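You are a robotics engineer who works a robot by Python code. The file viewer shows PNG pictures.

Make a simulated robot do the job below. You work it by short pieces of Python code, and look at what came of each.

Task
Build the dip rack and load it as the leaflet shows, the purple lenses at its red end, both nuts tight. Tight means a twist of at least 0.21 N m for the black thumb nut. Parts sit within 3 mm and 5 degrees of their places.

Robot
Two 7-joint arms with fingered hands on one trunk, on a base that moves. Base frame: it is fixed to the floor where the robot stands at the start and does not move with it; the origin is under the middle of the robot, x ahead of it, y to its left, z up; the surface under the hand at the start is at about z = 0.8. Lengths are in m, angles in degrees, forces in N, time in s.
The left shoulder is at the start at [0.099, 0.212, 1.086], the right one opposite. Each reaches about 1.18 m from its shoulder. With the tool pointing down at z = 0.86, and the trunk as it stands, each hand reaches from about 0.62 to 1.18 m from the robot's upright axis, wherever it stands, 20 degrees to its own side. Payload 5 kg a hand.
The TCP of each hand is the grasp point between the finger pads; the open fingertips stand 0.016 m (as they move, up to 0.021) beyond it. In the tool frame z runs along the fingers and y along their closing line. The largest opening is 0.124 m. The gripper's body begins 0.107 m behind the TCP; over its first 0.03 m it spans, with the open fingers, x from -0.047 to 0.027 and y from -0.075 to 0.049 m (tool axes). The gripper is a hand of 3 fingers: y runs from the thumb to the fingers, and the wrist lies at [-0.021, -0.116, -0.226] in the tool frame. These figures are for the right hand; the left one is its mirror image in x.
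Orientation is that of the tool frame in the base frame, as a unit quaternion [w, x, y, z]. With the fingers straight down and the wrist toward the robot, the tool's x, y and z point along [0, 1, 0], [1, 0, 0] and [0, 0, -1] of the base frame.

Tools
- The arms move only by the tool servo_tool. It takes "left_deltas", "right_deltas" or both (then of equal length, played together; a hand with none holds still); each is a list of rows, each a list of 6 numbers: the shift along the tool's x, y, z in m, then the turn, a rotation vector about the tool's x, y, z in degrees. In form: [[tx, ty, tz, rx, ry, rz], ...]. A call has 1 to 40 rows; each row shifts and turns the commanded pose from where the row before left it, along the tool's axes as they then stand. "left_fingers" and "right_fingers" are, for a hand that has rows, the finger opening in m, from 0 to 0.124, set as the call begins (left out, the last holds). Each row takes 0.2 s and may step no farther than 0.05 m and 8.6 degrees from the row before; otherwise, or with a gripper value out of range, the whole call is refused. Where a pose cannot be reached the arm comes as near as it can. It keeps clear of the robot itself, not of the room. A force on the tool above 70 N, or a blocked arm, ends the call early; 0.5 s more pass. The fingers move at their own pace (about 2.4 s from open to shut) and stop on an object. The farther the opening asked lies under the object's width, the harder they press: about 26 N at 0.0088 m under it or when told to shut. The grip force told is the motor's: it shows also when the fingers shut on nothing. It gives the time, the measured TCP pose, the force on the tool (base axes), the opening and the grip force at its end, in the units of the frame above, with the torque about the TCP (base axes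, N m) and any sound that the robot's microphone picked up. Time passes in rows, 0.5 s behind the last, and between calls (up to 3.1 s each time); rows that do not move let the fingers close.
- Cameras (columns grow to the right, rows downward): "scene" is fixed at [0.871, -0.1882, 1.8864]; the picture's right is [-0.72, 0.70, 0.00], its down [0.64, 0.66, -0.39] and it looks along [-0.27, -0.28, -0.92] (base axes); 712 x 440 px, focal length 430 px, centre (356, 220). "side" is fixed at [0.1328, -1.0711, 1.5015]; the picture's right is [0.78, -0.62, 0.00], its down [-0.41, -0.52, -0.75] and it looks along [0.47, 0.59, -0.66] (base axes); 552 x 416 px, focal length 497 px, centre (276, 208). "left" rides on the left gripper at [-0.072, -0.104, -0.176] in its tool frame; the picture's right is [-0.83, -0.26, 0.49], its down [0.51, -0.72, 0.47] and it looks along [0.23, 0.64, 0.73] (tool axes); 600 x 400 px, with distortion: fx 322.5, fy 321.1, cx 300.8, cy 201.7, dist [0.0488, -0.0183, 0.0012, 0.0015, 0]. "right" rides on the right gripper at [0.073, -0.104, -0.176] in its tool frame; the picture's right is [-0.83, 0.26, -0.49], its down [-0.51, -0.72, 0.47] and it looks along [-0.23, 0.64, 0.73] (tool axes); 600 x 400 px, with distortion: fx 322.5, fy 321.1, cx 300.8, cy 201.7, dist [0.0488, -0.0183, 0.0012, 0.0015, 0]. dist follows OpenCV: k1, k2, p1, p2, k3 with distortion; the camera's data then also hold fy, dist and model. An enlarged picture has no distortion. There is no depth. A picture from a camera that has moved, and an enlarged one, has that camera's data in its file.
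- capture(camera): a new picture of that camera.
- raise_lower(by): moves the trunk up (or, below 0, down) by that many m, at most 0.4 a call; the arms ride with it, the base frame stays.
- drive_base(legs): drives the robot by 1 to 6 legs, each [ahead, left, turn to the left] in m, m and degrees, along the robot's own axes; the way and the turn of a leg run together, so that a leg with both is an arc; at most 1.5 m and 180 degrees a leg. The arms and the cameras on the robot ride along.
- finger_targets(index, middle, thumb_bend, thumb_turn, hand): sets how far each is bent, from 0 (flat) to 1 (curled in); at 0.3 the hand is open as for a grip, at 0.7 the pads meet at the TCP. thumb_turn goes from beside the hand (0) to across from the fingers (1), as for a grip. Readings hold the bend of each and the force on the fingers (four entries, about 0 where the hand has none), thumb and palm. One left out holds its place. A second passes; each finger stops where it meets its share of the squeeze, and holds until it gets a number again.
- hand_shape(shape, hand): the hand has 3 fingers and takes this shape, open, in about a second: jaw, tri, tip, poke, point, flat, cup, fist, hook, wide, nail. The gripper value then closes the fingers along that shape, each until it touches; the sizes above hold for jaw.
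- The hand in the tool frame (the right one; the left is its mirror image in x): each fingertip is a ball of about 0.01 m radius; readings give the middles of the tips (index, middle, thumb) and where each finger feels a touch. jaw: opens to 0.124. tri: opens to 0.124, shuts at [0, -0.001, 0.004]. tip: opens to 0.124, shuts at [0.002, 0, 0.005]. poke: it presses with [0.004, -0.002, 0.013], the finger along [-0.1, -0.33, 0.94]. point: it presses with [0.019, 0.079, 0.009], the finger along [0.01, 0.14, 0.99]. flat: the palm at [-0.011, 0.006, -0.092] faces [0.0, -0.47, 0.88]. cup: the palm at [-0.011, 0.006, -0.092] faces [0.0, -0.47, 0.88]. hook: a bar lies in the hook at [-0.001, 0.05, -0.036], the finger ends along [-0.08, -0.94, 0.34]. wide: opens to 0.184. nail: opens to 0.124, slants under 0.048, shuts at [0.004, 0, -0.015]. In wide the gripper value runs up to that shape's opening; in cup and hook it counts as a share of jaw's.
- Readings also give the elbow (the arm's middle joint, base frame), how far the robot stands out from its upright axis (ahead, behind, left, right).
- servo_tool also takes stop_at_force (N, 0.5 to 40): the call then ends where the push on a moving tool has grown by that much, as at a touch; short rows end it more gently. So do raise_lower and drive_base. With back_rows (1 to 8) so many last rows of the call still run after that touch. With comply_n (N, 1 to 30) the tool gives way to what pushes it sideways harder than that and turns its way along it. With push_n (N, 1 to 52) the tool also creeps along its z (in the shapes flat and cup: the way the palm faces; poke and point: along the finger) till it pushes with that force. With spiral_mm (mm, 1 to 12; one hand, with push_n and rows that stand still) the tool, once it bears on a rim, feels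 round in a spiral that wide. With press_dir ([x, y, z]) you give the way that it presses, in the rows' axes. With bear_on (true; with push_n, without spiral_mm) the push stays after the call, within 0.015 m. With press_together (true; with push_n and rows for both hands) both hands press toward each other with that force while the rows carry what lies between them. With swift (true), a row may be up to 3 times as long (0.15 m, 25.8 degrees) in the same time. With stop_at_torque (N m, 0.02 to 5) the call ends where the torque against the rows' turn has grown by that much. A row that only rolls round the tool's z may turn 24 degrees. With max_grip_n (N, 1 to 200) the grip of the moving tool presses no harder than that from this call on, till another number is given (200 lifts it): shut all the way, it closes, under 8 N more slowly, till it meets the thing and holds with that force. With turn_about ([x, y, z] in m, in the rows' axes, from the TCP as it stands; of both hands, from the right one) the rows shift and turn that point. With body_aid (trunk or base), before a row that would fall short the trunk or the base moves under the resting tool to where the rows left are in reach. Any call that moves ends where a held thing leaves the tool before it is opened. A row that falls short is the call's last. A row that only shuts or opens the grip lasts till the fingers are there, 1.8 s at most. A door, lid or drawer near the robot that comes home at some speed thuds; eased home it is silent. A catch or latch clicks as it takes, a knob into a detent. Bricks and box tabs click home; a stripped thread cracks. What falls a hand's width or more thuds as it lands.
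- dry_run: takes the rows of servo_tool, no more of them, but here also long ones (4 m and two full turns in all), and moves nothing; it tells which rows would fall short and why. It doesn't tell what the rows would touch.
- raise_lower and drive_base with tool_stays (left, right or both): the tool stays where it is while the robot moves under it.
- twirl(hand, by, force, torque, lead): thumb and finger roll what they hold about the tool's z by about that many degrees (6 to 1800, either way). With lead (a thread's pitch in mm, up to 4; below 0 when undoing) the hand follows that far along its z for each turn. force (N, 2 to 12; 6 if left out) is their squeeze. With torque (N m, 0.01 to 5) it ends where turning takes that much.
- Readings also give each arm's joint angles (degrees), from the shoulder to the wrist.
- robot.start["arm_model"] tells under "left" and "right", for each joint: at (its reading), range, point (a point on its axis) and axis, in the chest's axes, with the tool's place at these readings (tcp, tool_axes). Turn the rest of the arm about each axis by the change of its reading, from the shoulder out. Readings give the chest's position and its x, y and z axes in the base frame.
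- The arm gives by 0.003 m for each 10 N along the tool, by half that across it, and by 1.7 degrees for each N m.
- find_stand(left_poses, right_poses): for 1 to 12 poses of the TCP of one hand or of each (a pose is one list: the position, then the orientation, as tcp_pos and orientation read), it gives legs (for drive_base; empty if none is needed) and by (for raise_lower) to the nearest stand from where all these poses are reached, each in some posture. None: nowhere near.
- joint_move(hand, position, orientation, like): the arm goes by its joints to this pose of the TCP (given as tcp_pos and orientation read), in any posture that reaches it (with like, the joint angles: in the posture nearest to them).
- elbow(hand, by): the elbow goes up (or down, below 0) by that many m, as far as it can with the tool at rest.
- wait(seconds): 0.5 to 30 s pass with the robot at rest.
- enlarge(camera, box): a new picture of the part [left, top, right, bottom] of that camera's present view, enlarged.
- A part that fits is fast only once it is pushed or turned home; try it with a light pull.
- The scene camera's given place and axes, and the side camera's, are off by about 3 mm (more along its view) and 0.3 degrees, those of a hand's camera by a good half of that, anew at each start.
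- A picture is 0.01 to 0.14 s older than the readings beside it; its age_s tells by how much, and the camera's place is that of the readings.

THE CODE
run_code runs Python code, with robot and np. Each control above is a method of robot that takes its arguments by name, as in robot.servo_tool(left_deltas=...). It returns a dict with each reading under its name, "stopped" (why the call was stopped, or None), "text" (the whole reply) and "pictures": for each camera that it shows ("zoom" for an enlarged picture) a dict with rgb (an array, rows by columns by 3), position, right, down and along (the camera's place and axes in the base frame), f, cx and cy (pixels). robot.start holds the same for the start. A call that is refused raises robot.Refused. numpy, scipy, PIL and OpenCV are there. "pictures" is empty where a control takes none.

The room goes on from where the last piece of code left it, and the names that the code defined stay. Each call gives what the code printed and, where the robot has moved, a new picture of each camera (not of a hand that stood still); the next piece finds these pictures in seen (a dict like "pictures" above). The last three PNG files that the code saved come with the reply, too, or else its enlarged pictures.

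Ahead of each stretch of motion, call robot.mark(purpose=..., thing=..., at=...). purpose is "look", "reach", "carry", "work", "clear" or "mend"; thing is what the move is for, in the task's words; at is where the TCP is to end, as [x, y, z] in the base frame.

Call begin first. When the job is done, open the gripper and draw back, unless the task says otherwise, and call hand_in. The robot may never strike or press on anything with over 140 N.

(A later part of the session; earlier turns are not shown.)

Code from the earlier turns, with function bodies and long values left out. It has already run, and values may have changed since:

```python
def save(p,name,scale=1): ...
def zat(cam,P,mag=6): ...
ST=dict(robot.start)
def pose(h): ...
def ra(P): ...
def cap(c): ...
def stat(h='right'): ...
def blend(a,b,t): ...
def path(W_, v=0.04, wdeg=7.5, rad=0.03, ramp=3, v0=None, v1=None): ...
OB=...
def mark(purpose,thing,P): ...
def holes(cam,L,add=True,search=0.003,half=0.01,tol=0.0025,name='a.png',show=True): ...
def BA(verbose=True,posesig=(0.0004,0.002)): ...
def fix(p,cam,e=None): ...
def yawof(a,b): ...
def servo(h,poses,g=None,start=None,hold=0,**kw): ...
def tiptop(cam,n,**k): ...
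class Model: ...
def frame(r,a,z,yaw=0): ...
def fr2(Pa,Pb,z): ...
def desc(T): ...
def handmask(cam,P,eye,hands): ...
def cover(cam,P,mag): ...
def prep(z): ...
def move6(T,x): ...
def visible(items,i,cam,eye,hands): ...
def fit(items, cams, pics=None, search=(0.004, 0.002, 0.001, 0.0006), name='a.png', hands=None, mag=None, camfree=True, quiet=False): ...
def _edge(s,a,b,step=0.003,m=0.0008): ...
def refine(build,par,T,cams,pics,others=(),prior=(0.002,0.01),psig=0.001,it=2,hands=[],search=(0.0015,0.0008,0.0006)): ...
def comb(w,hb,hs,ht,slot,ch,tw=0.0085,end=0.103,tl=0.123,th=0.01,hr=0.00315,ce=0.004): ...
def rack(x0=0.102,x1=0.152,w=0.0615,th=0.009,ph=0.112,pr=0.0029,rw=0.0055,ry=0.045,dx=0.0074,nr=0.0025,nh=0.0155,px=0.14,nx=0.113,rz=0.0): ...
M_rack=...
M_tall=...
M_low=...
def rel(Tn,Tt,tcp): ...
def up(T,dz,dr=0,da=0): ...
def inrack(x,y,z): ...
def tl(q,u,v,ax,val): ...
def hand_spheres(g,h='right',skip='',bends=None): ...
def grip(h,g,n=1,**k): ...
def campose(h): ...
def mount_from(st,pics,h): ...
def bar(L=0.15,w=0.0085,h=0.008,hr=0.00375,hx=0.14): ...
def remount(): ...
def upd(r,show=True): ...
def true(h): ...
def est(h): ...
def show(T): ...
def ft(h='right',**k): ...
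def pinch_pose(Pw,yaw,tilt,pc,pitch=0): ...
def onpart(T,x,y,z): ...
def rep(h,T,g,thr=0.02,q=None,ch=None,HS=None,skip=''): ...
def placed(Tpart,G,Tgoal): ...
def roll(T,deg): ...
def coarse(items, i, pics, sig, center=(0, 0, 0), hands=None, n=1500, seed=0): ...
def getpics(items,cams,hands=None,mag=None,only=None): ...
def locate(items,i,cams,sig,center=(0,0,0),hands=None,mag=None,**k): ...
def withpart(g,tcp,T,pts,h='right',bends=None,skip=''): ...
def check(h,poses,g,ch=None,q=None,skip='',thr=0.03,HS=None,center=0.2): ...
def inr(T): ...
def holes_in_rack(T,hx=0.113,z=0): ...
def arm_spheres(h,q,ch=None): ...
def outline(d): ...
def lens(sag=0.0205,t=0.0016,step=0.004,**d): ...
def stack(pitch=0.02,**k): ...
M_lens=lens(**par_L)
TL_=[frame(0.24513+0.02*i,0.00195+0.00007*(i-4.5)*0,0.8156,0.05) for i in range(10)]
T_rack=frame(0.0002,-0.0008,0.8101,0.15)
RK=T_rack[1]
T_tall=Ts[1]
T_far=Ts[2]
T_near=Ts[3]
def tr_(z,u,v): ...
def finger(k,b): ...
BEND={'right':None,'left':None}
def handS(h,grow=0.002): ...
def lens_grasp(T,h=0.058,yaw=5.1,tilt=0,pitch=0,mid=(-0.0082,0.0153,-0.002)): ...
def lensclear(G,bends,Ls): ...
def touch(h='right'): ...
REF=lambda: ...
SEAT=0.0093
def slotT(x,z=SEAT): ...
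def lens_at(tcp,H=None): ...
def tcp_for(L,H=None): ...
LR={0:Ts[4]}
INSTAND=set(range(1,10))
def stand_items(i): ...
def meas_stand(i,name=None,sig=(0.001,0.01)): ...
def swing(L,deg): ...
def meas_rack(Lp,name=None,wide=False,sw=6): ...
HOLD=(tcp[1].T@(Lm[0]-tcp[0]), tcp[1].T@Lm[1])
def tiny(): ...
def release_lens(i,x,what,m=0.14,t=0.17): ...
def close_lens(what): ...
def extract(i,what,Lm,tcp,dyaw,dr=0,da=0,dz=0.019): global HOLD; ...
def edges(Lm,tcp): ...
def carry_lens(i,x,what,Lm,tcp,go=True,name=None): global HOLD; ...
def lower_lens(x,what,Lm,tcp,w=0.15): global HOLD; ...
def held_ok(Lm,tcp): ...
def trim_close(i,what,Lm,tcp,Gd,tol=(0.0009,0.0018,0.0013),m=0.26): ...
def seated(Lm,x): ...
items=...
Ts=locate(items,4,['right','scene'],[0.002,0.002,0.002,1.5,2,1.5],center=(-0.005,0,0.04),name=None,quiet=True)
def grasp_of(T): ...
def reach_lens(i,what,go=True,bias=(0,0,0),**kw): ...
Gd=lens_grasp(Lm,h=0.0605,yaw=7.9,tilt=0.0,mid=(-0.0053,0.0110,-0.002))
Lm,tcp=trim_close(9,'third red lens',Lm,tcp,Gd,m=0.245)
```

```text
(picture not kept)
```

```python
upd(robot.servo_tool(right_deltas=[[0]*6],max_grip_n=13)); stat(); touch()
if ST['right_finger forces'][1]<2.8:
    ft(middle=0.245,thumb_bend=0.30,thumb_turn=1.0); stat(); touch()
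Lm,tcp,Gd=meas_stand(9,None,(0.002,0.02)); edges(Lm,tcp); tiny()
```

```text
t 162.8 stopped: None | right joints allow a turn about the tool's z of: [120.0, -210.0]
right raz [ 0.4005 -0.0094  0.8745] ang [7.67 0.   0.16] F [0.3 0.8 1.5] M [-0.04, 0.0, -0.02] gap 0.1851 grip 1.8 
   q [141.5, 75.9, -106.0, 125.7, 65.4, -60.6, 49.4] bend [0.0, 0.2, 0.21, 1.0] ff [0.0, 2.1, 0.0, 0.1, 1.6, 0.0] 
   tips [[0.0164, 0.1195, -0.0298], [-0.0165, 0.0921, 0.0021], [0.0031, -0.0788, -0.0001]] fingers
   touch [None, [-0.0152, 0.0844, 0.0012], [0.0025, -0.0601, -0.0152]] mean [0.42, -0.05, 0.86]
t 163.7 stopped: None | 
right raz [ 0.4001 -0.0086  0.8756] ang [7.67 0.17 0.32] F [0.5 1.5 1.5] M [-0.02, 0.02, -0.01] gap 0.1835 grip 5.6 
   q [141.6, 75.9, -106.0, 125.6, 65.7, -60.7, 49.2] bend [0.0, 0.21, 0.23, 0.94] ff [0.0, 6.3, 0.0, 0.1, 4.7, 0.0] 
   tips [[0.0164, 0.1195, -0.0298], [-0.0154, 0.0898, 0.0017], [0.009, -0.0768, 0.0012]] fingers
   touch [None, [-0.0142, 0.0834, 0.0017], [0.0074, -0.0664, -0.0058]] mean [0.78, -1.19, 1.34]
lens raz [426.04   0.64 815.78] mm  yaw 0.04 pitch -1.10 roll -1.29
true raz [400.5  -8.8 876.3] ang [7.79 0.22 0.06] 
want raz [399.4  -9.7 874. ] ang [ 7.52  1.43 -0.93] 
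read raz [400.1  -8.6 875.6] ang [7.67 0.17 0.32]
hold [-26.7   6.1  60.5] [ 178.9    1.1 -172.2]
edges in tool [[5.6, -64.0, -0.5], [-14.7, 84.5, 2.3]]
at 164 s; pictures: scene, side, t.png
```

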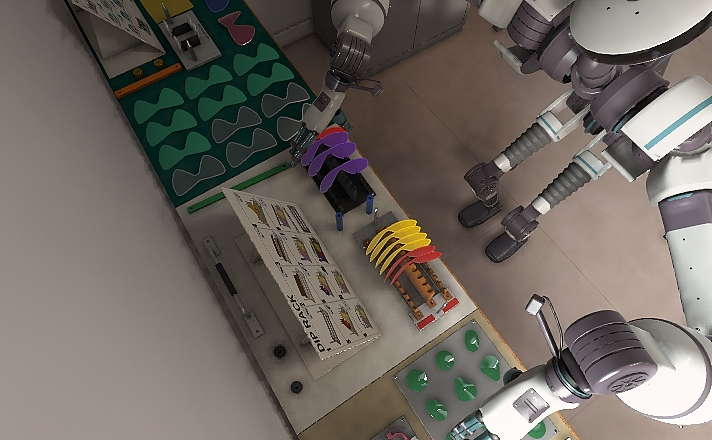

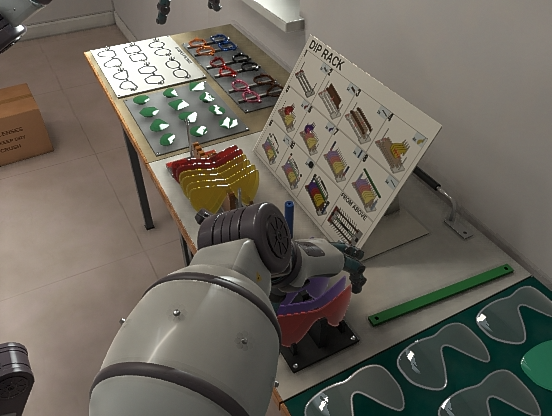

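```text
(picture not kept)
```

```python
Lm,tcp=extract(9,'third red lens',Lm,tcp,0.8,dr=0.0012,da=0.002); edges(Lm,tcp); tiny()
```

```text
t 165.1 stopped: None | right joints allow a turn about the tool's z of: [130.0, -210.0]
right raz [ 0.4018 -0.007   0.8941] ang [8.64 0.33 0.16] F [-0.5  0.8 -0.4] M [0.01, 0.0, -0.02] gap 0.1837 grip 4.4 
   q [142.4, 76.0, -104.5, 125.1, 68.3, -61.6, 46.8] bend [0.0, 0.22, 0.23, 0.94] ff [0.1, 4.7, 0.0, 0.0, 4.5, 0.1] 
   tips [[0.0164, 0.1195, -0.0298], [-0.0138, 0.0881, 0.0032], [0.0089, -0.0776, 0.0017]] fingers
   touch [None, [-0.0133, 0.0805, 0.0034], [0.0084, -0.0682, -0.0032]] mean None
coarse raz [422.73   0.7  831.11] mm  yaw 0.23 pitch 2.36 roll 1.49
lens raz [422.18   1.28 830.15] mm  yaw 0.04 pitch 1.98 roll 2.32 
held raz [426.98   2.7  833.16] mm  yaw 0.86 pitch -1.10 roll -1.24
hold [-21.7   5.4  63.5] [-177.5   -1.9 -171.4]
edges in tool [[9.0, -68.4, 6.1], [-13.5, 79.8, -0.4]]
at 165 s; pictures: scene, right, side, t.png
```

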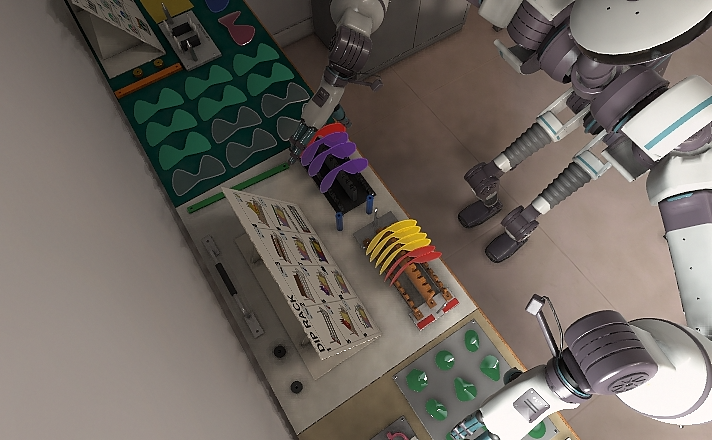

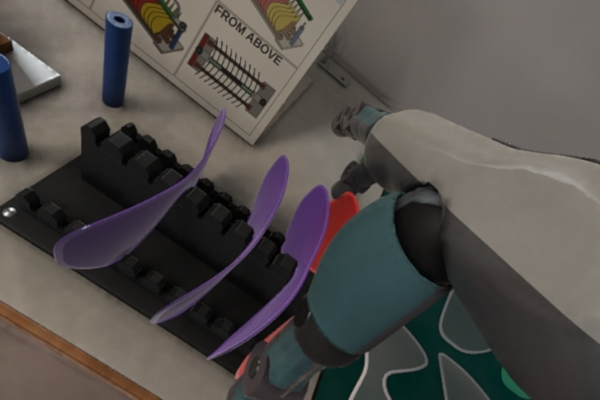

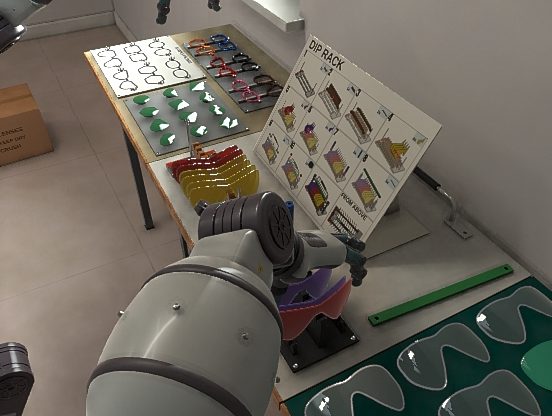

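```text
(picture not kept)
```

```python
upd(robot.wait(seconds=1.5)); stat(); touch()
it=[(M_lens,TL_[j],None) for j in sorted(INSTAND) if j!=9]
items=[(M_lens,Lm,(0.002,0.04))]+it
Ts=locate(items,0,['right','scene','side'],[0.001,0.001,0.003,1,2,1.5],center=(-0.0213,0,0.06),name=None,quiet=True)
L2=Ts[0]; tcp2=true('right'); print(desc(L2)); edges(L2,tcp2); tiny()
```

```text
t 166.6 stopped: None | 
right raz [ 0.4017 -0.007   0.894 ] ang [8.64 0.33 0.16] F [-0.6 -0.2 -0.8] M [-0.01, 0.0, 0.01] gap 0.1838 grip 4.9 
   q [142.4, 76.0, -104.5, 125.1, 68.3, -61.6, 46.8] bend [0.0, 0.22, 0.23, 0.94] ff [0.1, 4.7, 0.0, 0.1, 4.4, 0.0] 
   tips [[0.0164, 0.1195, -0.0298], [-0.0138, 0.0881, 0.0032], [0.0089, -0.0776, 0.0017]] fingers
   touch [None, [-0.0132, 0.081, 0.0026], [0.0079, -0.0682, -0.0028]] mean [-0.1, -0.03, -0.27]
coarse raz [422.32   0.52 831.02] mm  yaw 0.08 pitch 2.39 roll 1.52
raz [421.72   0.62 830.37] mm  yaw -0.01 pitch 2.53 roll 1.47
edges in tool [[8.8, -68.1, 5.2], [-13.8, 80.1, 0.5]]
at 167 s; pictures: scene, side, t.png
```

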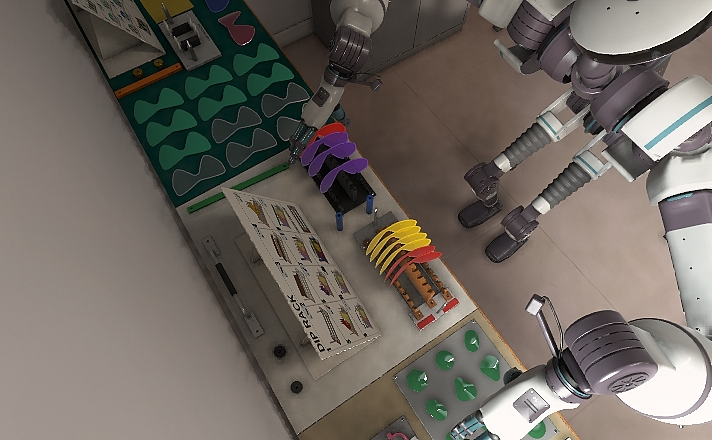

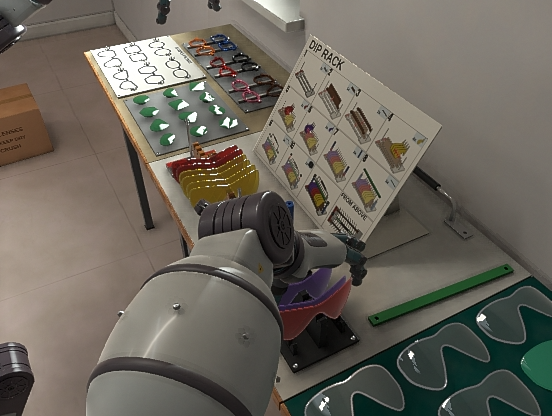

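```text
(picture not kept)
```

```python
Lm=blend(Lm,L2,0.5); tcp=tcp2
Lm,tcp=carry_lens(9,-0.03,'third red lens',Lm,tcp); edges(Lm,tcp); tiny()
```

```text
19 rows; ik err 0.0000 margin (19, 0, array([ 143.,   75., -104.,  125.,   70.,  -63.,   46.])) end [ 143.   19. -102.  113.   67.  -78.   89.] {'tall': (6, 'part', 18), 'near': (8, 'part', 18), 'far': (9, 'part', 18)}
t 170.9 stopped: None | right joints allow a turn about the tool's z of: [130.0, -230.0]
right raz [-0.0512 -0.0052  0.9072] ang [ 8.54  1.83 -1.58] F [ 0.1 -0.1  0. ] M [0.0, -0.03, 0.01] gap 0.1839 grip 4.0 
   q [142.3, 19.2, -100.6, 113.1, 66.4, -78.5, 89.3] bend [0.0, 0.22, 0.23, 0.94] ff [0.0, 4.6, 0.0, 0.0, 4.4, 0.0] 
   tips [[0.0164, 0.1195, -0.0298], [-0.0138, 0.0881, 0.0032], [0.0089, -0.0776, 0.0017]] fingers
   touch [None, [-0.0123, 0.0812, 0.0032], [0.0081, -0.0684, -0.0018]] mean None
coarse raz [-31.27   1.51 842.74] mm  yaw -0.28 pitch 2.67 roll -0.55
fit  rack xyz [-32.73   1.97  32.98] yaw -0.06 pitch 2.49 roll -0.56 {'right': 69, 'scene': 0, 'side': 0} res 0.16
hold rack xyz [-29.56   1.79  34.7 ] yaw 0.13 pitch 0.27 roll 0.40
true raz [-52.   -5.7 908.1] ang [ 8.87  2.1  -1.6 ] read raz [-51.2  -5.2 907.2] ang [ 8.54  1.83 -1.58]
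edges in tool [[9.7, -66.8, 5.6], [-13.3, 81.4, 2.3]]
at 171 s; pictures: scene, right, side, t.png
```

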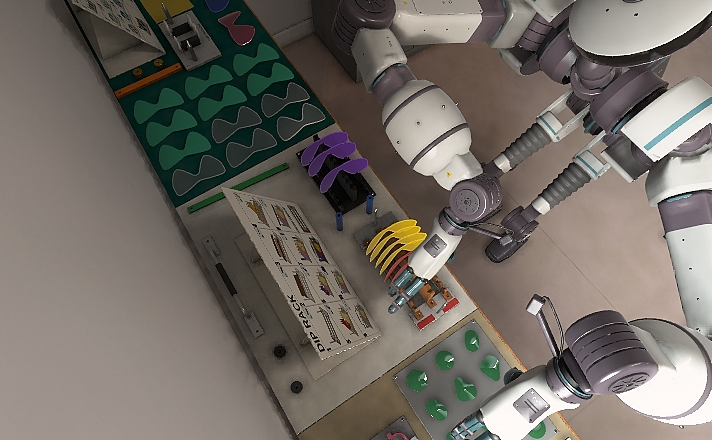

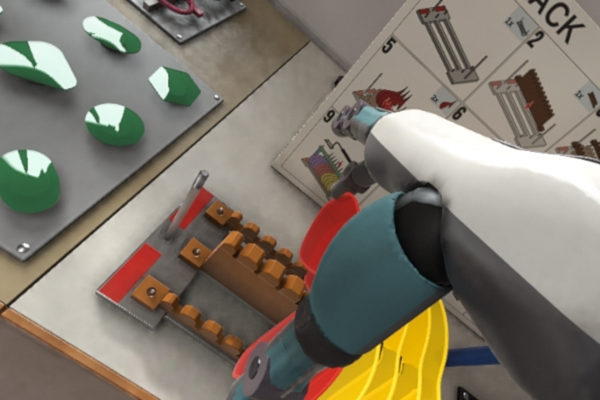

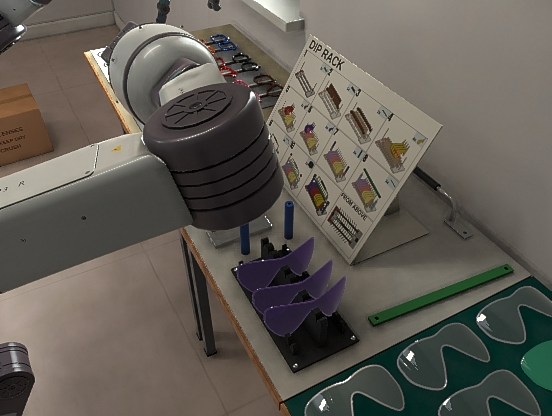

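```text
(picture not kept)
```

```python
Lm,tcp=lower_lens(-0.03,'third red lens',Lm,tcp,w=0.1)
if seated(Lm,-0.03): release_lens(9,-0.03,'third red lens',0.14,0.18)
tiny()
```

```text
t 172.7 stopped: stopped in row 5 (right hand): the force on the tool changed by as much as was asked; the commanded pose now lies on the row's line, as far along as the tool got | right joints allow a turn about the tool's z of: [130.0, -230.0] ; stopped in row 5 (right hand): the force on the tool changed by as much as was asked; the commanded pose now lies on the row's line, as far along as the tool got
right raz [-0.0517 -0.0084  0.8862] ang [ 8.33  1.95 -3.85] F [ 0.3 -1.1  0.2] M [0.01, 0.04, -0.12] gap 0.1785 grip 1.8 
   q [142.2, 17.6, -102.7, 113.1, 65.3, -79.3, 90.4] bend [0.0, 0.23, 0.33, 0.99] ff [0.0, 1.1, 0.1, 0.0, 2.1, 0.1] 
   tips [[0.0164, 0.1195, -0.0298], [-0.017, 0.0873, 0.0018], [0.002, -0.0715, 0.0015]] fingers
   touch [None, [-0.0088, 0.0829, -0.0011], [0.0017, -0.0616, 0.0023]] mean None
fit  rack xyz [-31.52  -1.14  11.57] yaw -0.58 pitch -0.26 roll -1.45 {'right': 33, 'scene': 0, 'side': 0} res 0.20
hold rack xyz [-30.25  -0.9   11.45] yaw -0.53 pitch -0.08 roll -0.30
true raz [-52.5  -8.6 885.5] ang [ 8.29  2.3  -3.95] read raz [-51.7  -8.4 886.2] ang [ 8.33  1.95 -3.85]
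seated False
at 173 s; pictures: scene, right, side, t.png
```

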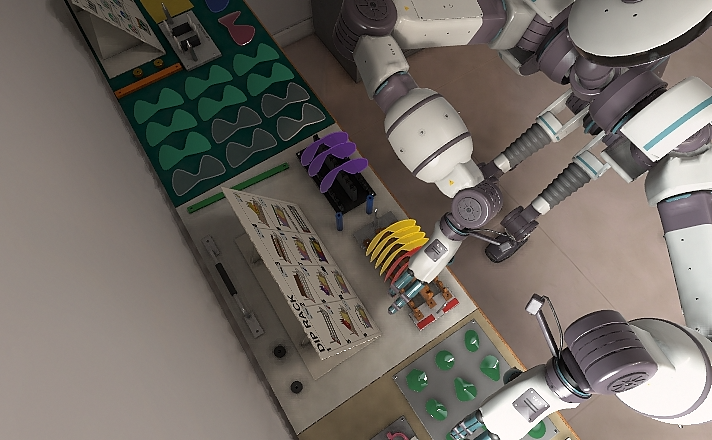

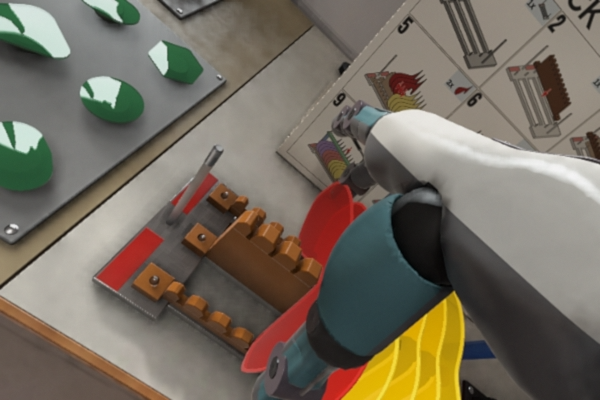

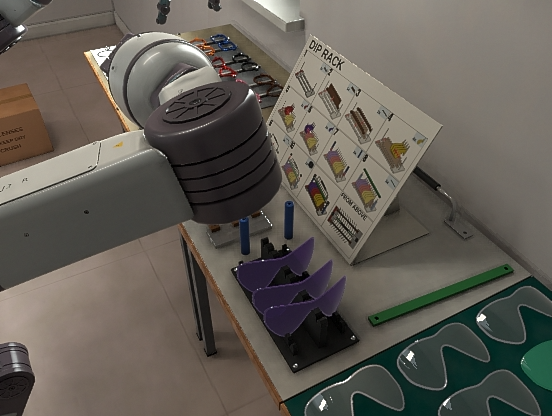

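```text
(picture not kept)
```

```python
items=REF()+[(M_lens,slotT(-0.034,0.014),(0.006,0.1))]+[(M_lens,T,None) for T in LR.values()]
BEND['right']=dict(i=0,m=0.22,t=0.3)
Ts=locate(items,4,['right'],[0.005,0.003,0.004,3,6,3],center=(-0.005,0,0.04),name='a.png',quiet=True,mag={'right':4})
Lm=Ts[4]; print(inr(Lm)); tcp=true('right'); edges(Lm,tcp); edges(LR[5],tcp)
def lobes(Lm,x):
    for nm,p in (('near low',(-0.0075,-0.0445,0.0007)),('far low',(-0.0075,0.0445,0.0007)),('bridge',(0,0,0.046))): print(nm,((ra(onpart(Lm,*p))-ra(onpart(slotT(x),*p)))*1000).round(1))
lobes(Lm,-0.03)
save(zat('scene',slotT(-0.03,0.05)[0],6),'b.png',2)
```

```text
coarse raz [-28.95   5.23 819.59] mm  yaw 4.00 pitch -1.96 roll -0.06
rack xyz [-28.81   8.34   7.  ] yaw 4.63 pitch -1.55 roll 2.14
edges in tool [[2.7, -62.6, 14.4], [-7.3, 86.6, 3.4]]
edges in tool [[-7.2, -69.8, 8.9], [-32.5, 78.0, 6.8]]
near low [ 4.8  7.9 -4.2]
far low [-2.5  7.5 -0.8]
bridge [ 0.1  6.5 -2.3]
at 173 s; pictures: a.png, b.png
```

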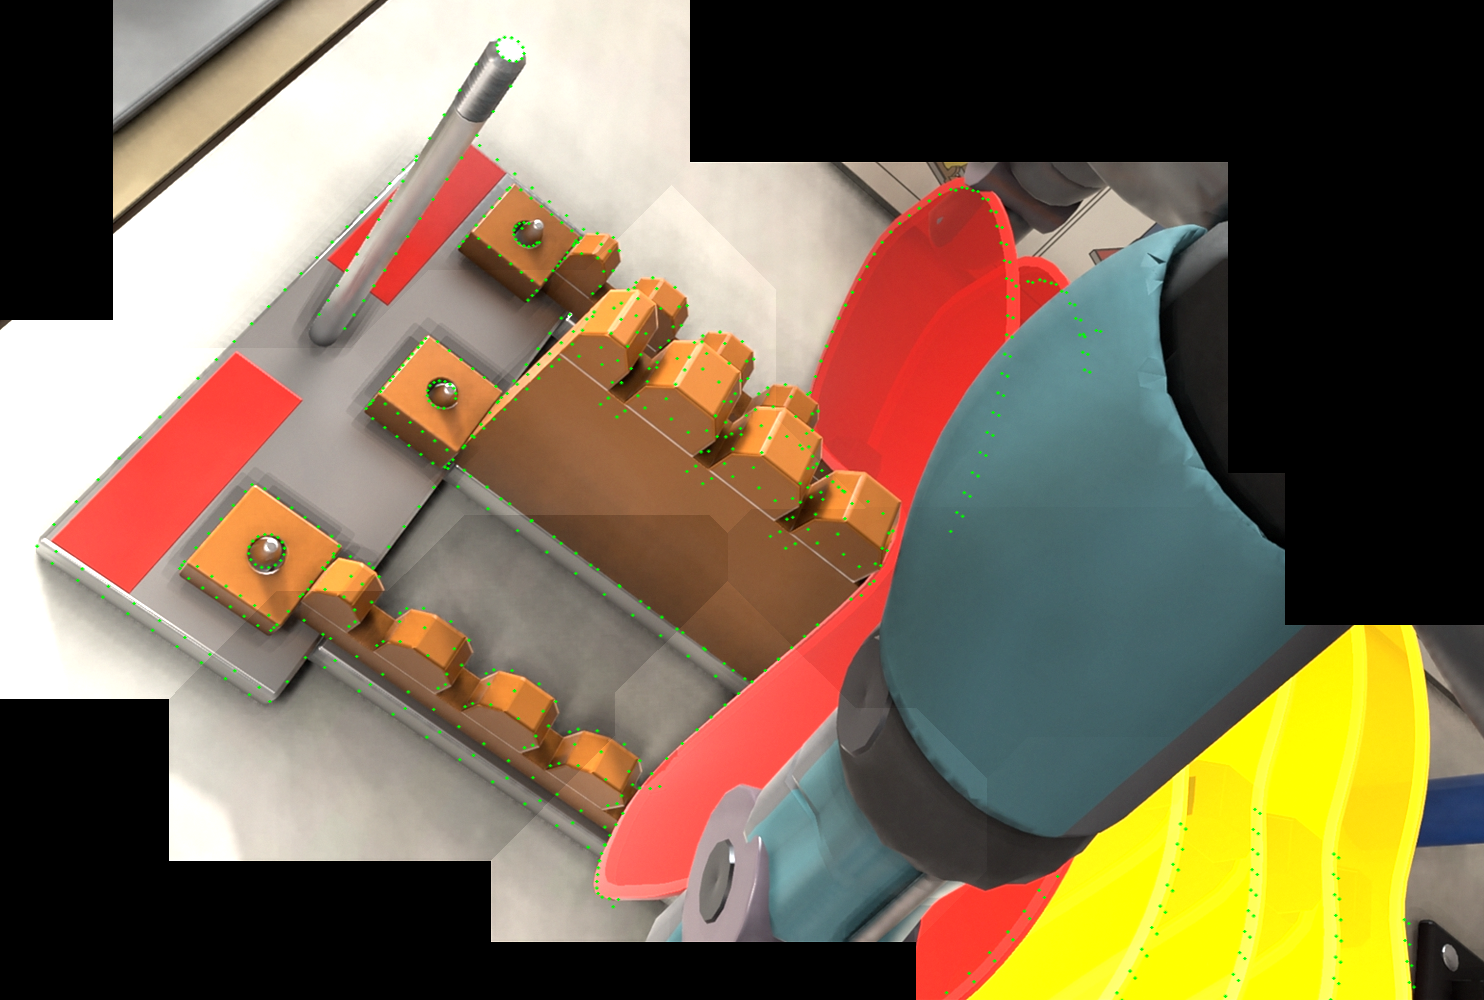

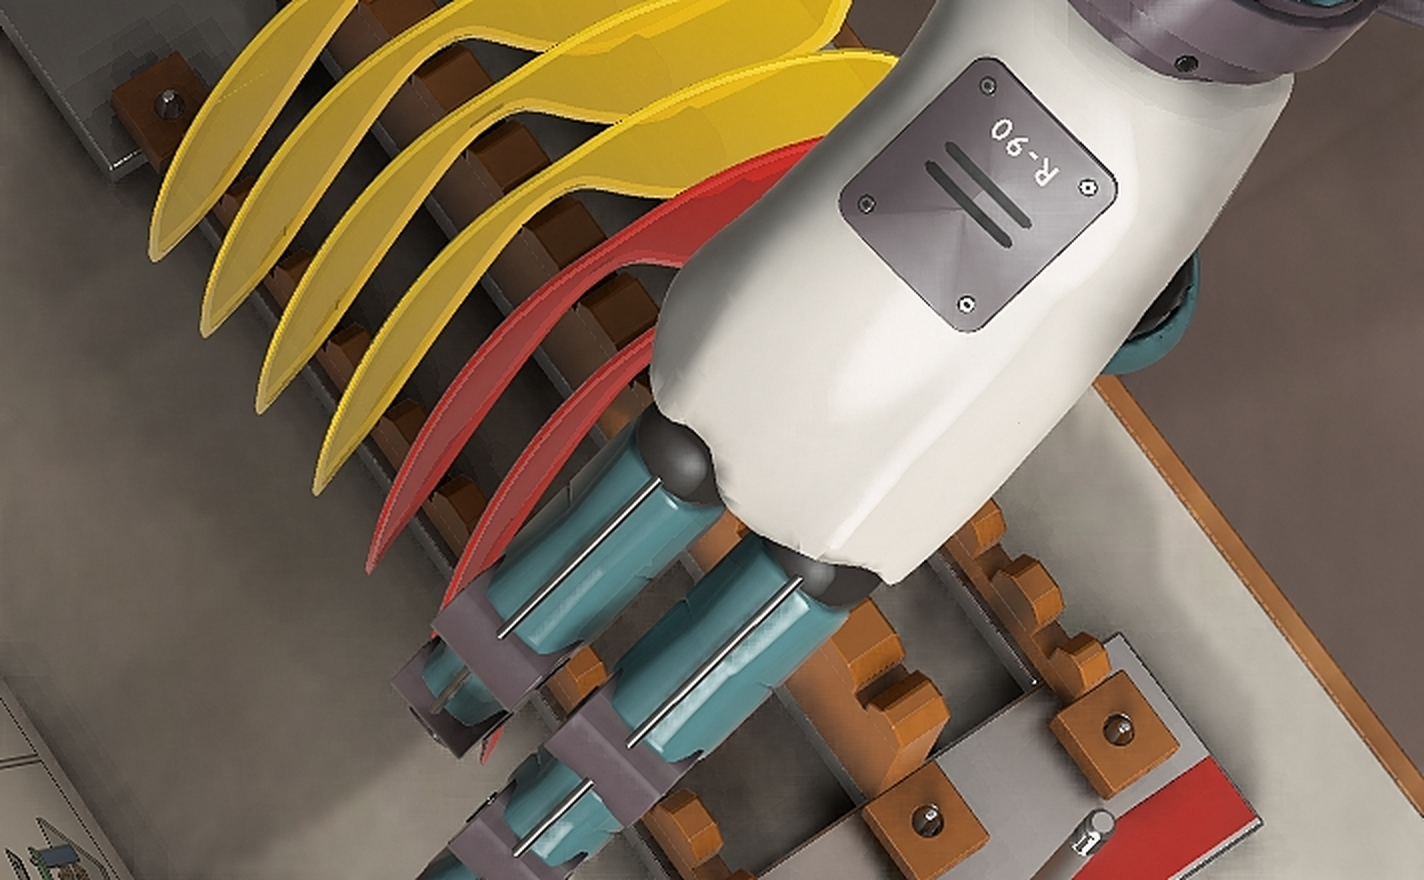

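```python
mark('clear','third red lens',pose('right')[0]); ft(middle=0.14,thumb_bend=0.18,thumb_turn=1.0); stat(); touch(); BEND['right']=dict(i=0,m=0.14,t=0.18)
pr=(0.002,0.03)
items=[(M_rack,T_rack,None),(M_tall,T_tall,(0.001,0.03)),(M_low,T_near,None),(M_low,T_far,None),(M_lens,slotT(-0.03),(0.004,0.05))]+[(M_lens,T,pr) for T in LR.values()]
Ts=locate(items,4,['right','scene'],[0.002,0.003,0.002,2,2,2],center=(-0.005,0,0.04),name='a.png',quiet=True,mag={'right':4})
for T in Ts[1:2]+Ts[4:]: print(inr(T))
```

```text
t 174.4 stopped: None | 
right raz [-0.0514 -0.0084  0.8854] ang [ 8.5   1.87 -3.93] F [-0.1  0.5  0.9] M [0.0, 0.0, 0.02] gap 0.1903 grip 0.1 
   q [142.1, 17.6, -102.7, 113.1, 65.2, -79.2, 90.3] bend [0.0, 0.14, 0.23, 0.99] ff [0.1, 0.0, 0.0, 0.0, 0.1, 0.1] 
   tips [[0.0164, 0.1195, -0.0298], [-0.0152, 0.1045, -0.0042], [0.0018, -0.0835, -0.0026]] fingers
   touch None mean [0.08, -0.44, 0.27]
coarse raz [-27.35   0.08 819.81] mm  yaw 0.52 pitch -1.96 roll -0.81
rack xyz [-0.71 -0.34  0.3 ] yaw -0.03 pitch 0.11 roll -0.10
rack xyz [-29.75   1.16  10.15] yaw 0.33 pitch -2.10 roll -0.71
rack xyz [90.46  0.13  8.58] yaw 0.10 pitch -0.51 roll -0.35
rack xyz [71.02 -0.01  7.9 ] yaw -0.02 pitch -0.93 roll -0.87
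rack xyz [52.15 -0.31  5.45] yaw 0.72 pitch -1.51 roll 0.50
rack xyz [30.46 -0.28  7.69] yaw 0.31 pitch -0.83 roll -0.78
rack xyz [10.61  0.67  8.72] yaw 0.62 pitch -0.15 roll -0.43
rack xyz [-13.12  -0.67   9.68] yaw -0.77 pitch 0.49 roll 0.36
at 174 s; pictures: scene, right, side, a.png
```

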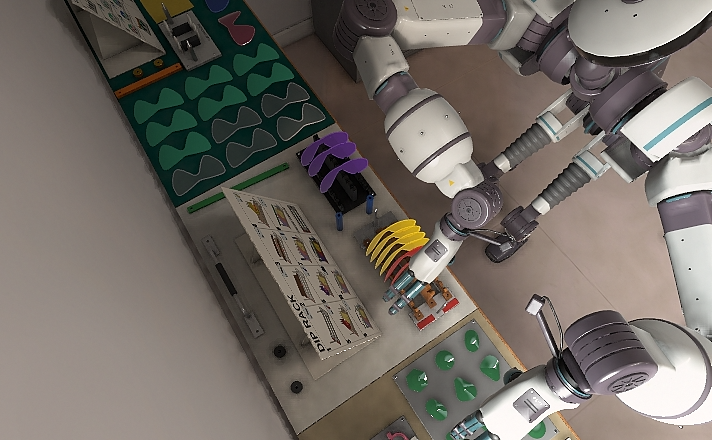

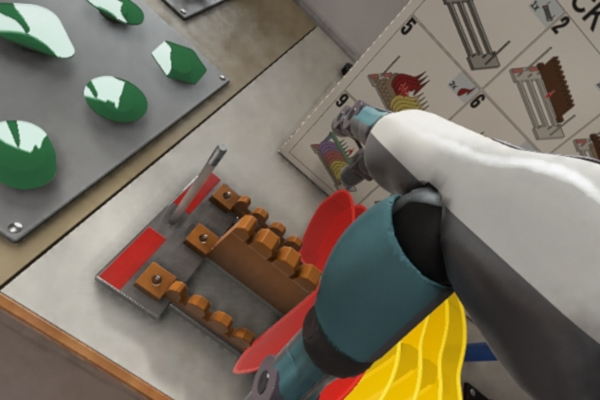

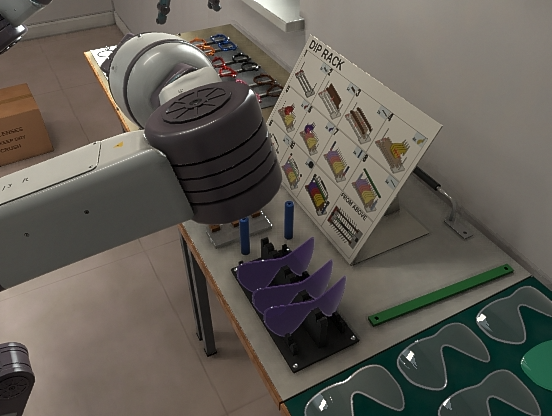

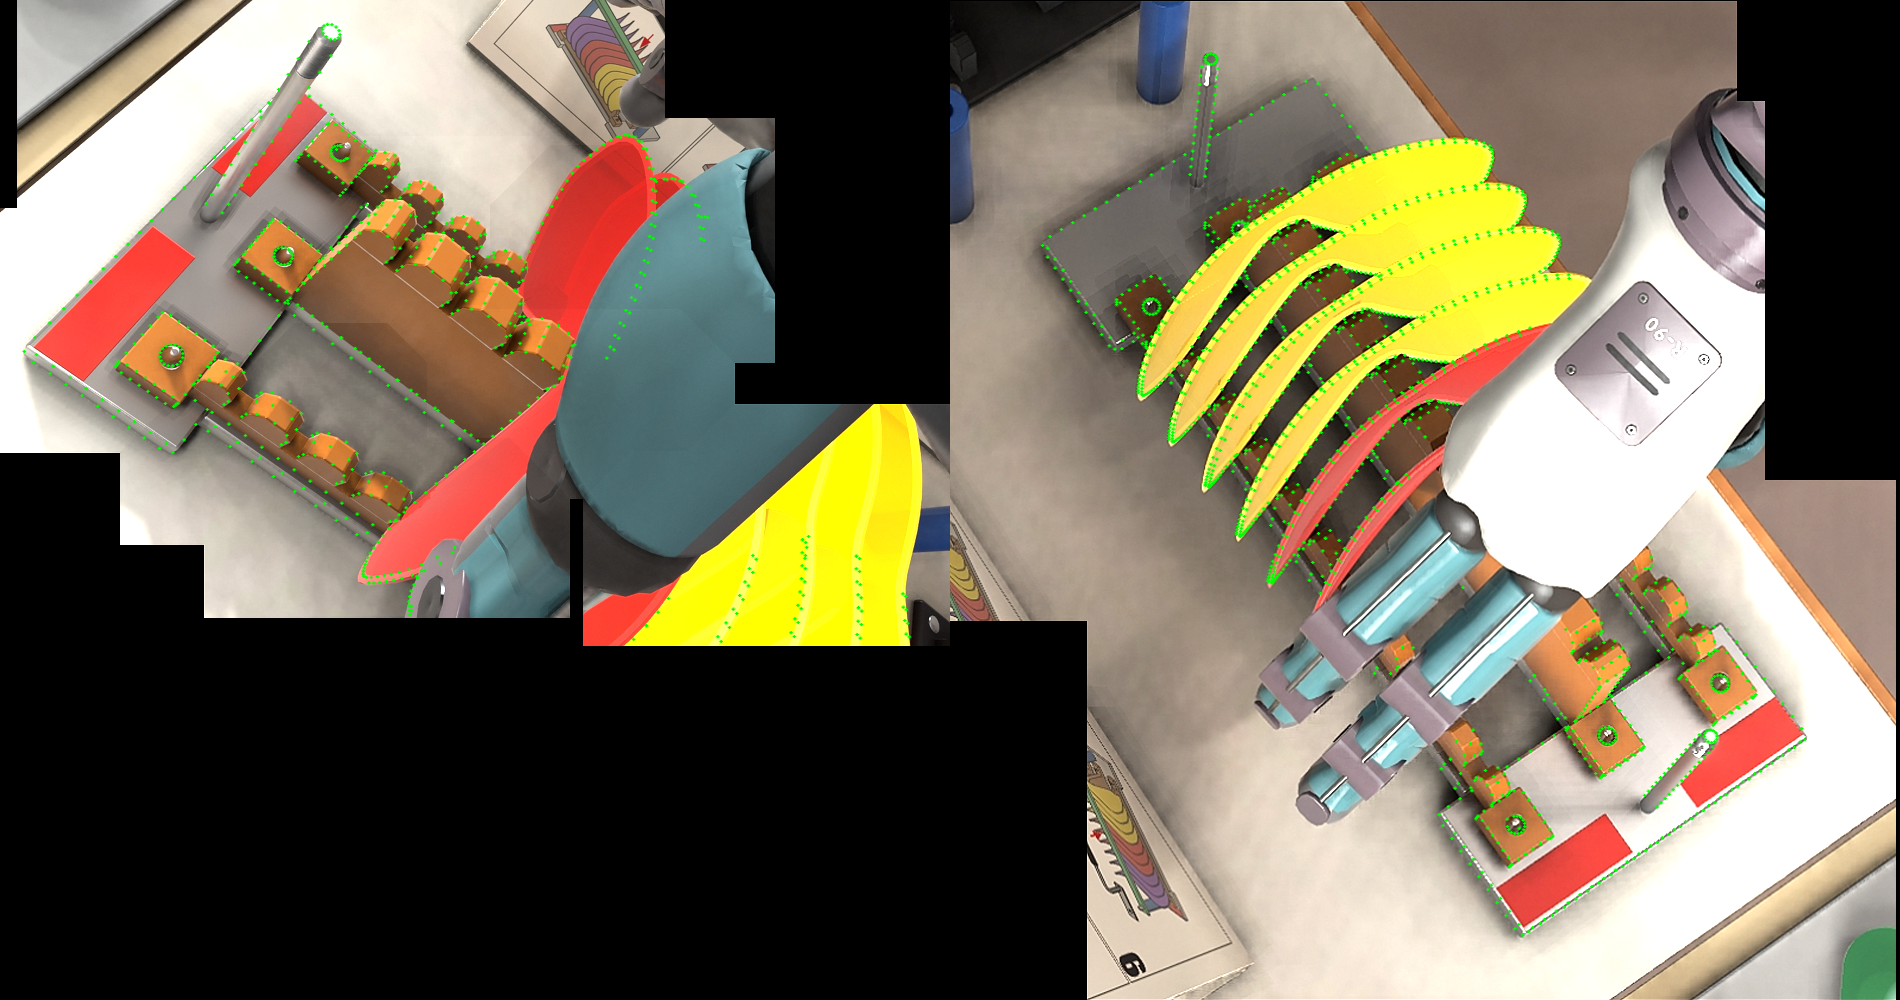

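```python
LR[9]=Ts[4]; LR[5]=blend(LR[5],slotT(-0.01),0.3)
def lower_lens(x,what,Lm,tcp,w=0.15):
    global HOLD
    Lnow=blend(Lm,lens_at(tcp),w); HOLD=(tcp[1].T@(Lnow[0]-tcp[0]), tcp[1].T@Lnow[1])
    z0=(Lnow[0]-T_rack[0])[2]
    G=tcp_for(slotT(x-0.0003,SEAT+0.0012)); G1=tcp_for(slotT(x-0.0003,min(z0-0.003,0.029)))
    ps=[G1]+[blend(G1,G,t) for t in (0.26,0.52,0.78,1)]
    mark('carry',what,G[0]); r=servo('right',ps,start=tcp,stop_at_force=3); stat(); touch()
    return meas_rack(lens_at(est('right')))
def seated(Lm,x):
    d=RK.T@(Lm[0]-T_rack[0]); ok=abs(d[0]-x)<0.0022 and abs(d[1])<0.003 and d[2]<0.0125 and not ST.get('stopped')
    print('seated',ok); return ok
G=reach_lens(3,'first purple lens',bias=(0.0002,0.0,-0.0005),max_grip_n=12)
Lm,tcp,Gd=meas_stand(3); edges(Lm,tcp); tiny()
```

```text
13 rows; ik err 0.0000 margin (15, 12, array([ 142.,   63., -107.,  129.,   60.,  -66.,   67.])) end [ 142.   63. -107.  129.   60.  -66.   67.] {}
{(3, 't'): 4.8, (3, 'm'): 10.9}
t 177.5 stopped: None | right joints allow a turn about the tool's z of: [110.0, -230.0]
right raz [ 0.2801 -0.0088  0.8744] ang [ 7.67  0.16 -0.  ] F [-0.3 -0.1 -0.2] M [-0.02, -0.03, 0.0] gap 0.1902 grip 0.1 
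   q [142.8, 62.3, -107.1, 128.9, 60.7, -65.7, 66.9] bend [0.0, 0.14, 0.23, 0.99] ff [0.0, 0.0, 0.0, 0.1, 0.0, 0.0] 
   tips [[0.0164, 0.1195, -0.0298], [-0.0152, 0.1056, -0.005], [0.003, -0.0842, -0.0031]] fingers
lens raz [305.12   2.37 816.16] mm  yaw -0.11 pitch 0.26 roll 0.13
true raz [279.5  -8.  874.9] ang [ 7.73  0.23 -0.01] 
want raz [279.8  -9.4 874.8] ang [ 7.39 -0.17  0.24] 
read raz [280.1  -8.8 874.4] ang [ 7.67  0.16 -0.  ]
hold [-26.8   7.1  58.7] [-179.6   -0.3 -172.2]
edges in tool [[4.3, -64.7, -0.9], [-16.2, 83.9, -1.9]]
at 177 s; pictures: scene, right, side, t.png
```

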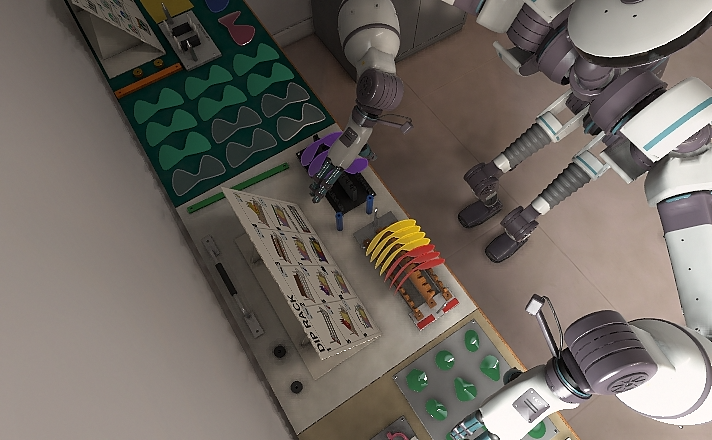

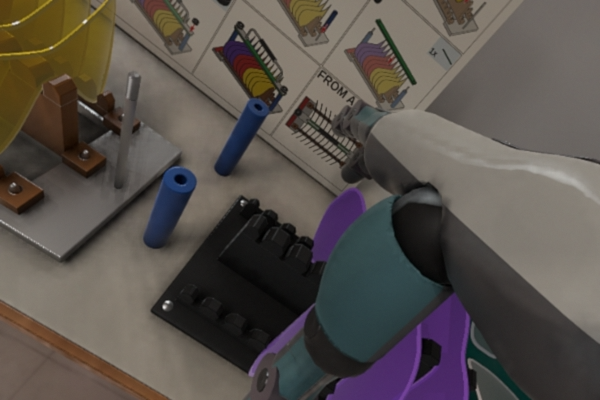

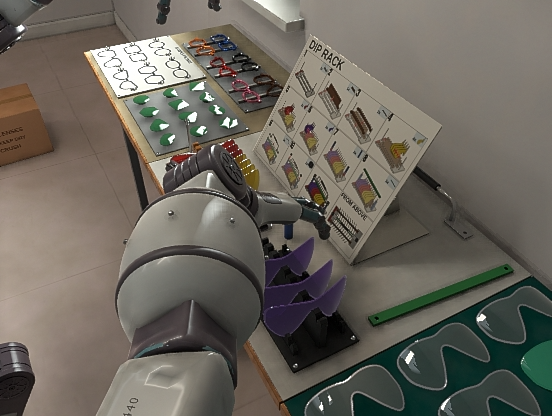

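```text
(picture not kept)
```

```python
Lm,tcp=trim_close(3,'first purple lens',Lm,tcp,Gd,m=0.24); tiny()
```

```text
off [ 0.3 -1.3 -0.1]
t 178.7 stopped: None | 
right raz [ 0.2795 -0.0072  0.8745] ang [7.67 0.08 0.08] F [0.1 0.5 1.8] M [0.0, -0.04, 0.03] gap 0.183 grip 3.5 
   q [142.8, 62.3, -107.1, 128.8, 60.9, -65.7, 66.7] bend [0.0, 0.2, 0.21, 0.99] ff [0.1, 3.6, 0.0, 0.0, 3.4, 0.0] 
   tips [[0.0164, 0.1195, -0.0298], [-0.0165, 0.0941, 0.0007], [0.0032, -0.076, 0.0016]] fingers
   touch [None, [-0.0141, 0.0864, 0.0006], [0.0023, -0.0573, -0.0144]] mean [-0.29, 0.07, 1.03]
lens raz [304.89   4.2  815.26] mm  yaw -0.02 pitch -0.48 roll -0.53
true raz [278.9  -7.2 874.8] ang [ 7.78  0.48 -0.08] 
want raz [278.9  -6.9 873.6] ang [ 7.48  0.59 -0.41] 
read raz [279.5  -7.2 874.5] ang [7.67 0.08 0.08]
hold [-27.2   8.3  59.5] [ 179.9    0.3 -172.2]
edges in tool [[4.5, -63.0, -0.4], [-15.9, 85.6, -0.2]]
at 179 s; pictures: scene, right, side, t.png
```

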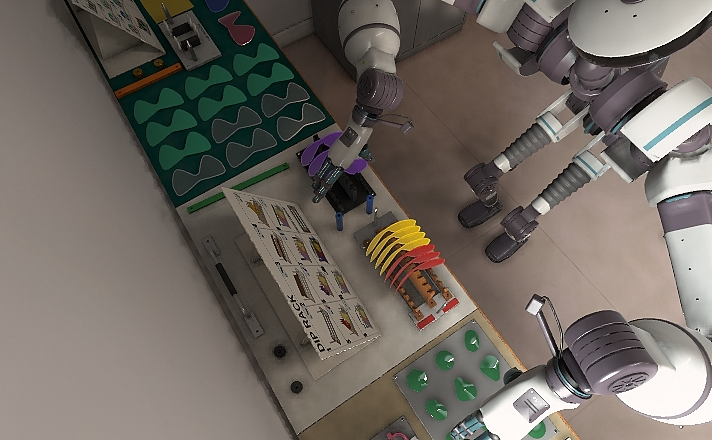

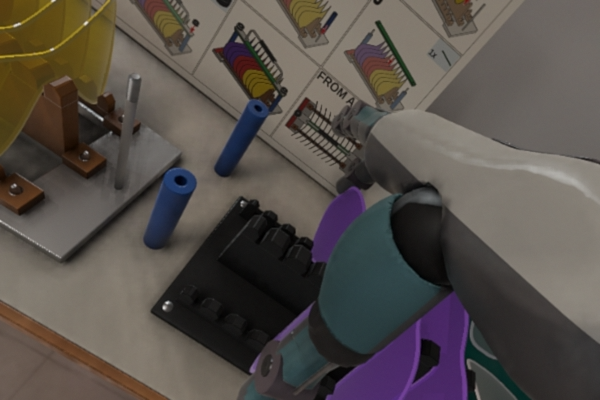

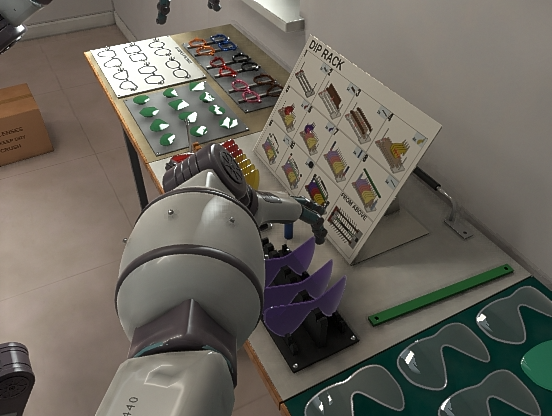

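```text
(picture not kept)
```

```python
Lm,tcp=extract(3,'first purple lens',Lm,tcp,1.0,dr=0.001,da=0.0); edges(Lm,tcp)
if held_ok(Lm,tcp): Lm,tcp=carry_lens(3,-0.05,'first purple lens',Lm,tcp); edges(Lm,tcp)
tiny()
```

```text
t 180.0 stopped: None | right joints allow a turn about the tool's z of: [110.0, -220.0]
right raz [ 0.2803 -0.0083  0.8934] ang [ 8.64  0.16 -0.  ] F [-0.5  0.4  0.1] M [0.03, -0.03, 0.04] gap 0.1826 grip 3.2 
   q [144.0, 62.8, -105.7, 128.7, 63.5, -66.2, 64.2] bend [0.0, 0.2, 0.22, 1.0] ff [0.0, 2.9, 0.1, 0.0, 2.7, 0.0] 
   tips [[0.0164, 0.1195, -0.0298], [-0.0169, 0.092, 0.0023], [0.0021, -0.0757, 0.001]] fingers
   touch [None, [-0.0155, 0.0839, 0.0009], [0.0031, -0.0618, -0.0097]] mean None
coarse raz [300.67   2.67 829.32] mm  yaw -0.11 pitch 4.54 roll 0.70
lens raz [300.95   2.39 829.85] mm  yaw -0.04 pitch 4.70 roll 0.59 
held raz [306.72   3.69 833.4 ] mm  yaw 0.90 pitch -0.40 roll -0.15
hold [-21.3   7.9  63.1] [-179.3   -4.8 -171.3]
edges in tool [[6.4, -64.4, 2.4], [-16.6, 83.8, 0.7]]
16 rows; ik err 0.0000 margin (15, 0, array([ 145.,   62., -106.,  129.,   64.,  -68.,   64.])) end [ 145.   15. -103.  111.   68.  -79.   91.] {'tall': (6, 'part', 15), 'near': (8, 'part', 15), 'far': (9, 'part', 15)}
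t 183.7 stopped: None | right joints allow a turn about the tool's z of: [130.0, -230.0]
right raz [-0.0749 -0.012   0.9059] ang [ 9.    1.23 -4.4 ] F [-0.2 -0.   0.3] M [0.0, 0.02, -0.01] gap 0.1825 grip 3.2 
   q [142.1, 15.2, -100.2, 111.6, 65.9, -81.7, 89.7] bend [0.0, 0.2, 0.22, 1.0] ff [0.0, 2.8, 0.1, 0.0, 2.6, 0.0] 
   tips [[0.0164, 0.1195, -0.0298], [-0.0169, 0.092, 0.0023], [0.0021, -0.0757, 0.001]] fingers
   touch [None, [-0.0148, 0.0839, 0.0006], [0.0029, -0.0615, -0.0089]] mean None
coarse raz [-52.62  -1.14 842.39] mm  yaw -0.24 pitch 2.12 roll 0.06
fit  rack xyz [-53.58  -1.56  33.43] yaw -0.56 pitch 2.57 roll -0.40 {'right': 90, 'scene': 0, 'side': 0} res 0.17
hold rack xyz [-50.3   -1.02  34.04] yaw -0.02 pitch 0.16 roll 0.14
true raz [-74.9 -12.5 905.5] ang [ 8.85  1.22 -4.47] read raz [-74.9 -12.  905.9] ang [ 9.    1.23 -4.4 ]
edges in tool [[7.6, -64.0, 1.4], [-16.5, 84.0, 1.1]]
at 184 s; pictures: scene, right, side, t.png
```

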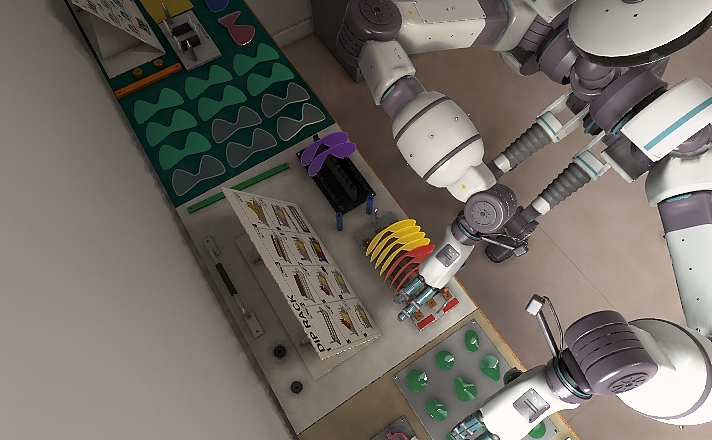

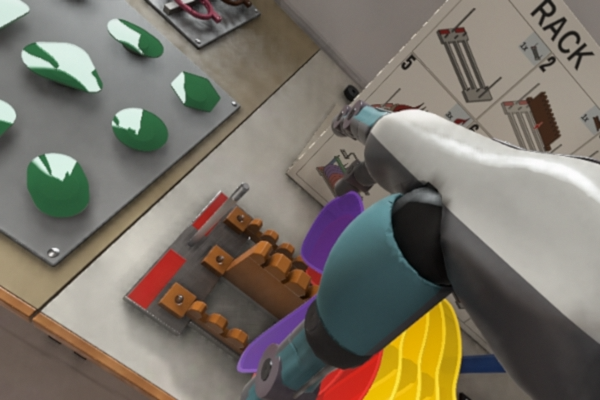

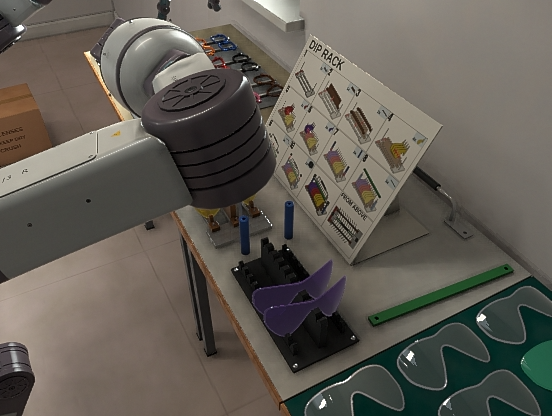

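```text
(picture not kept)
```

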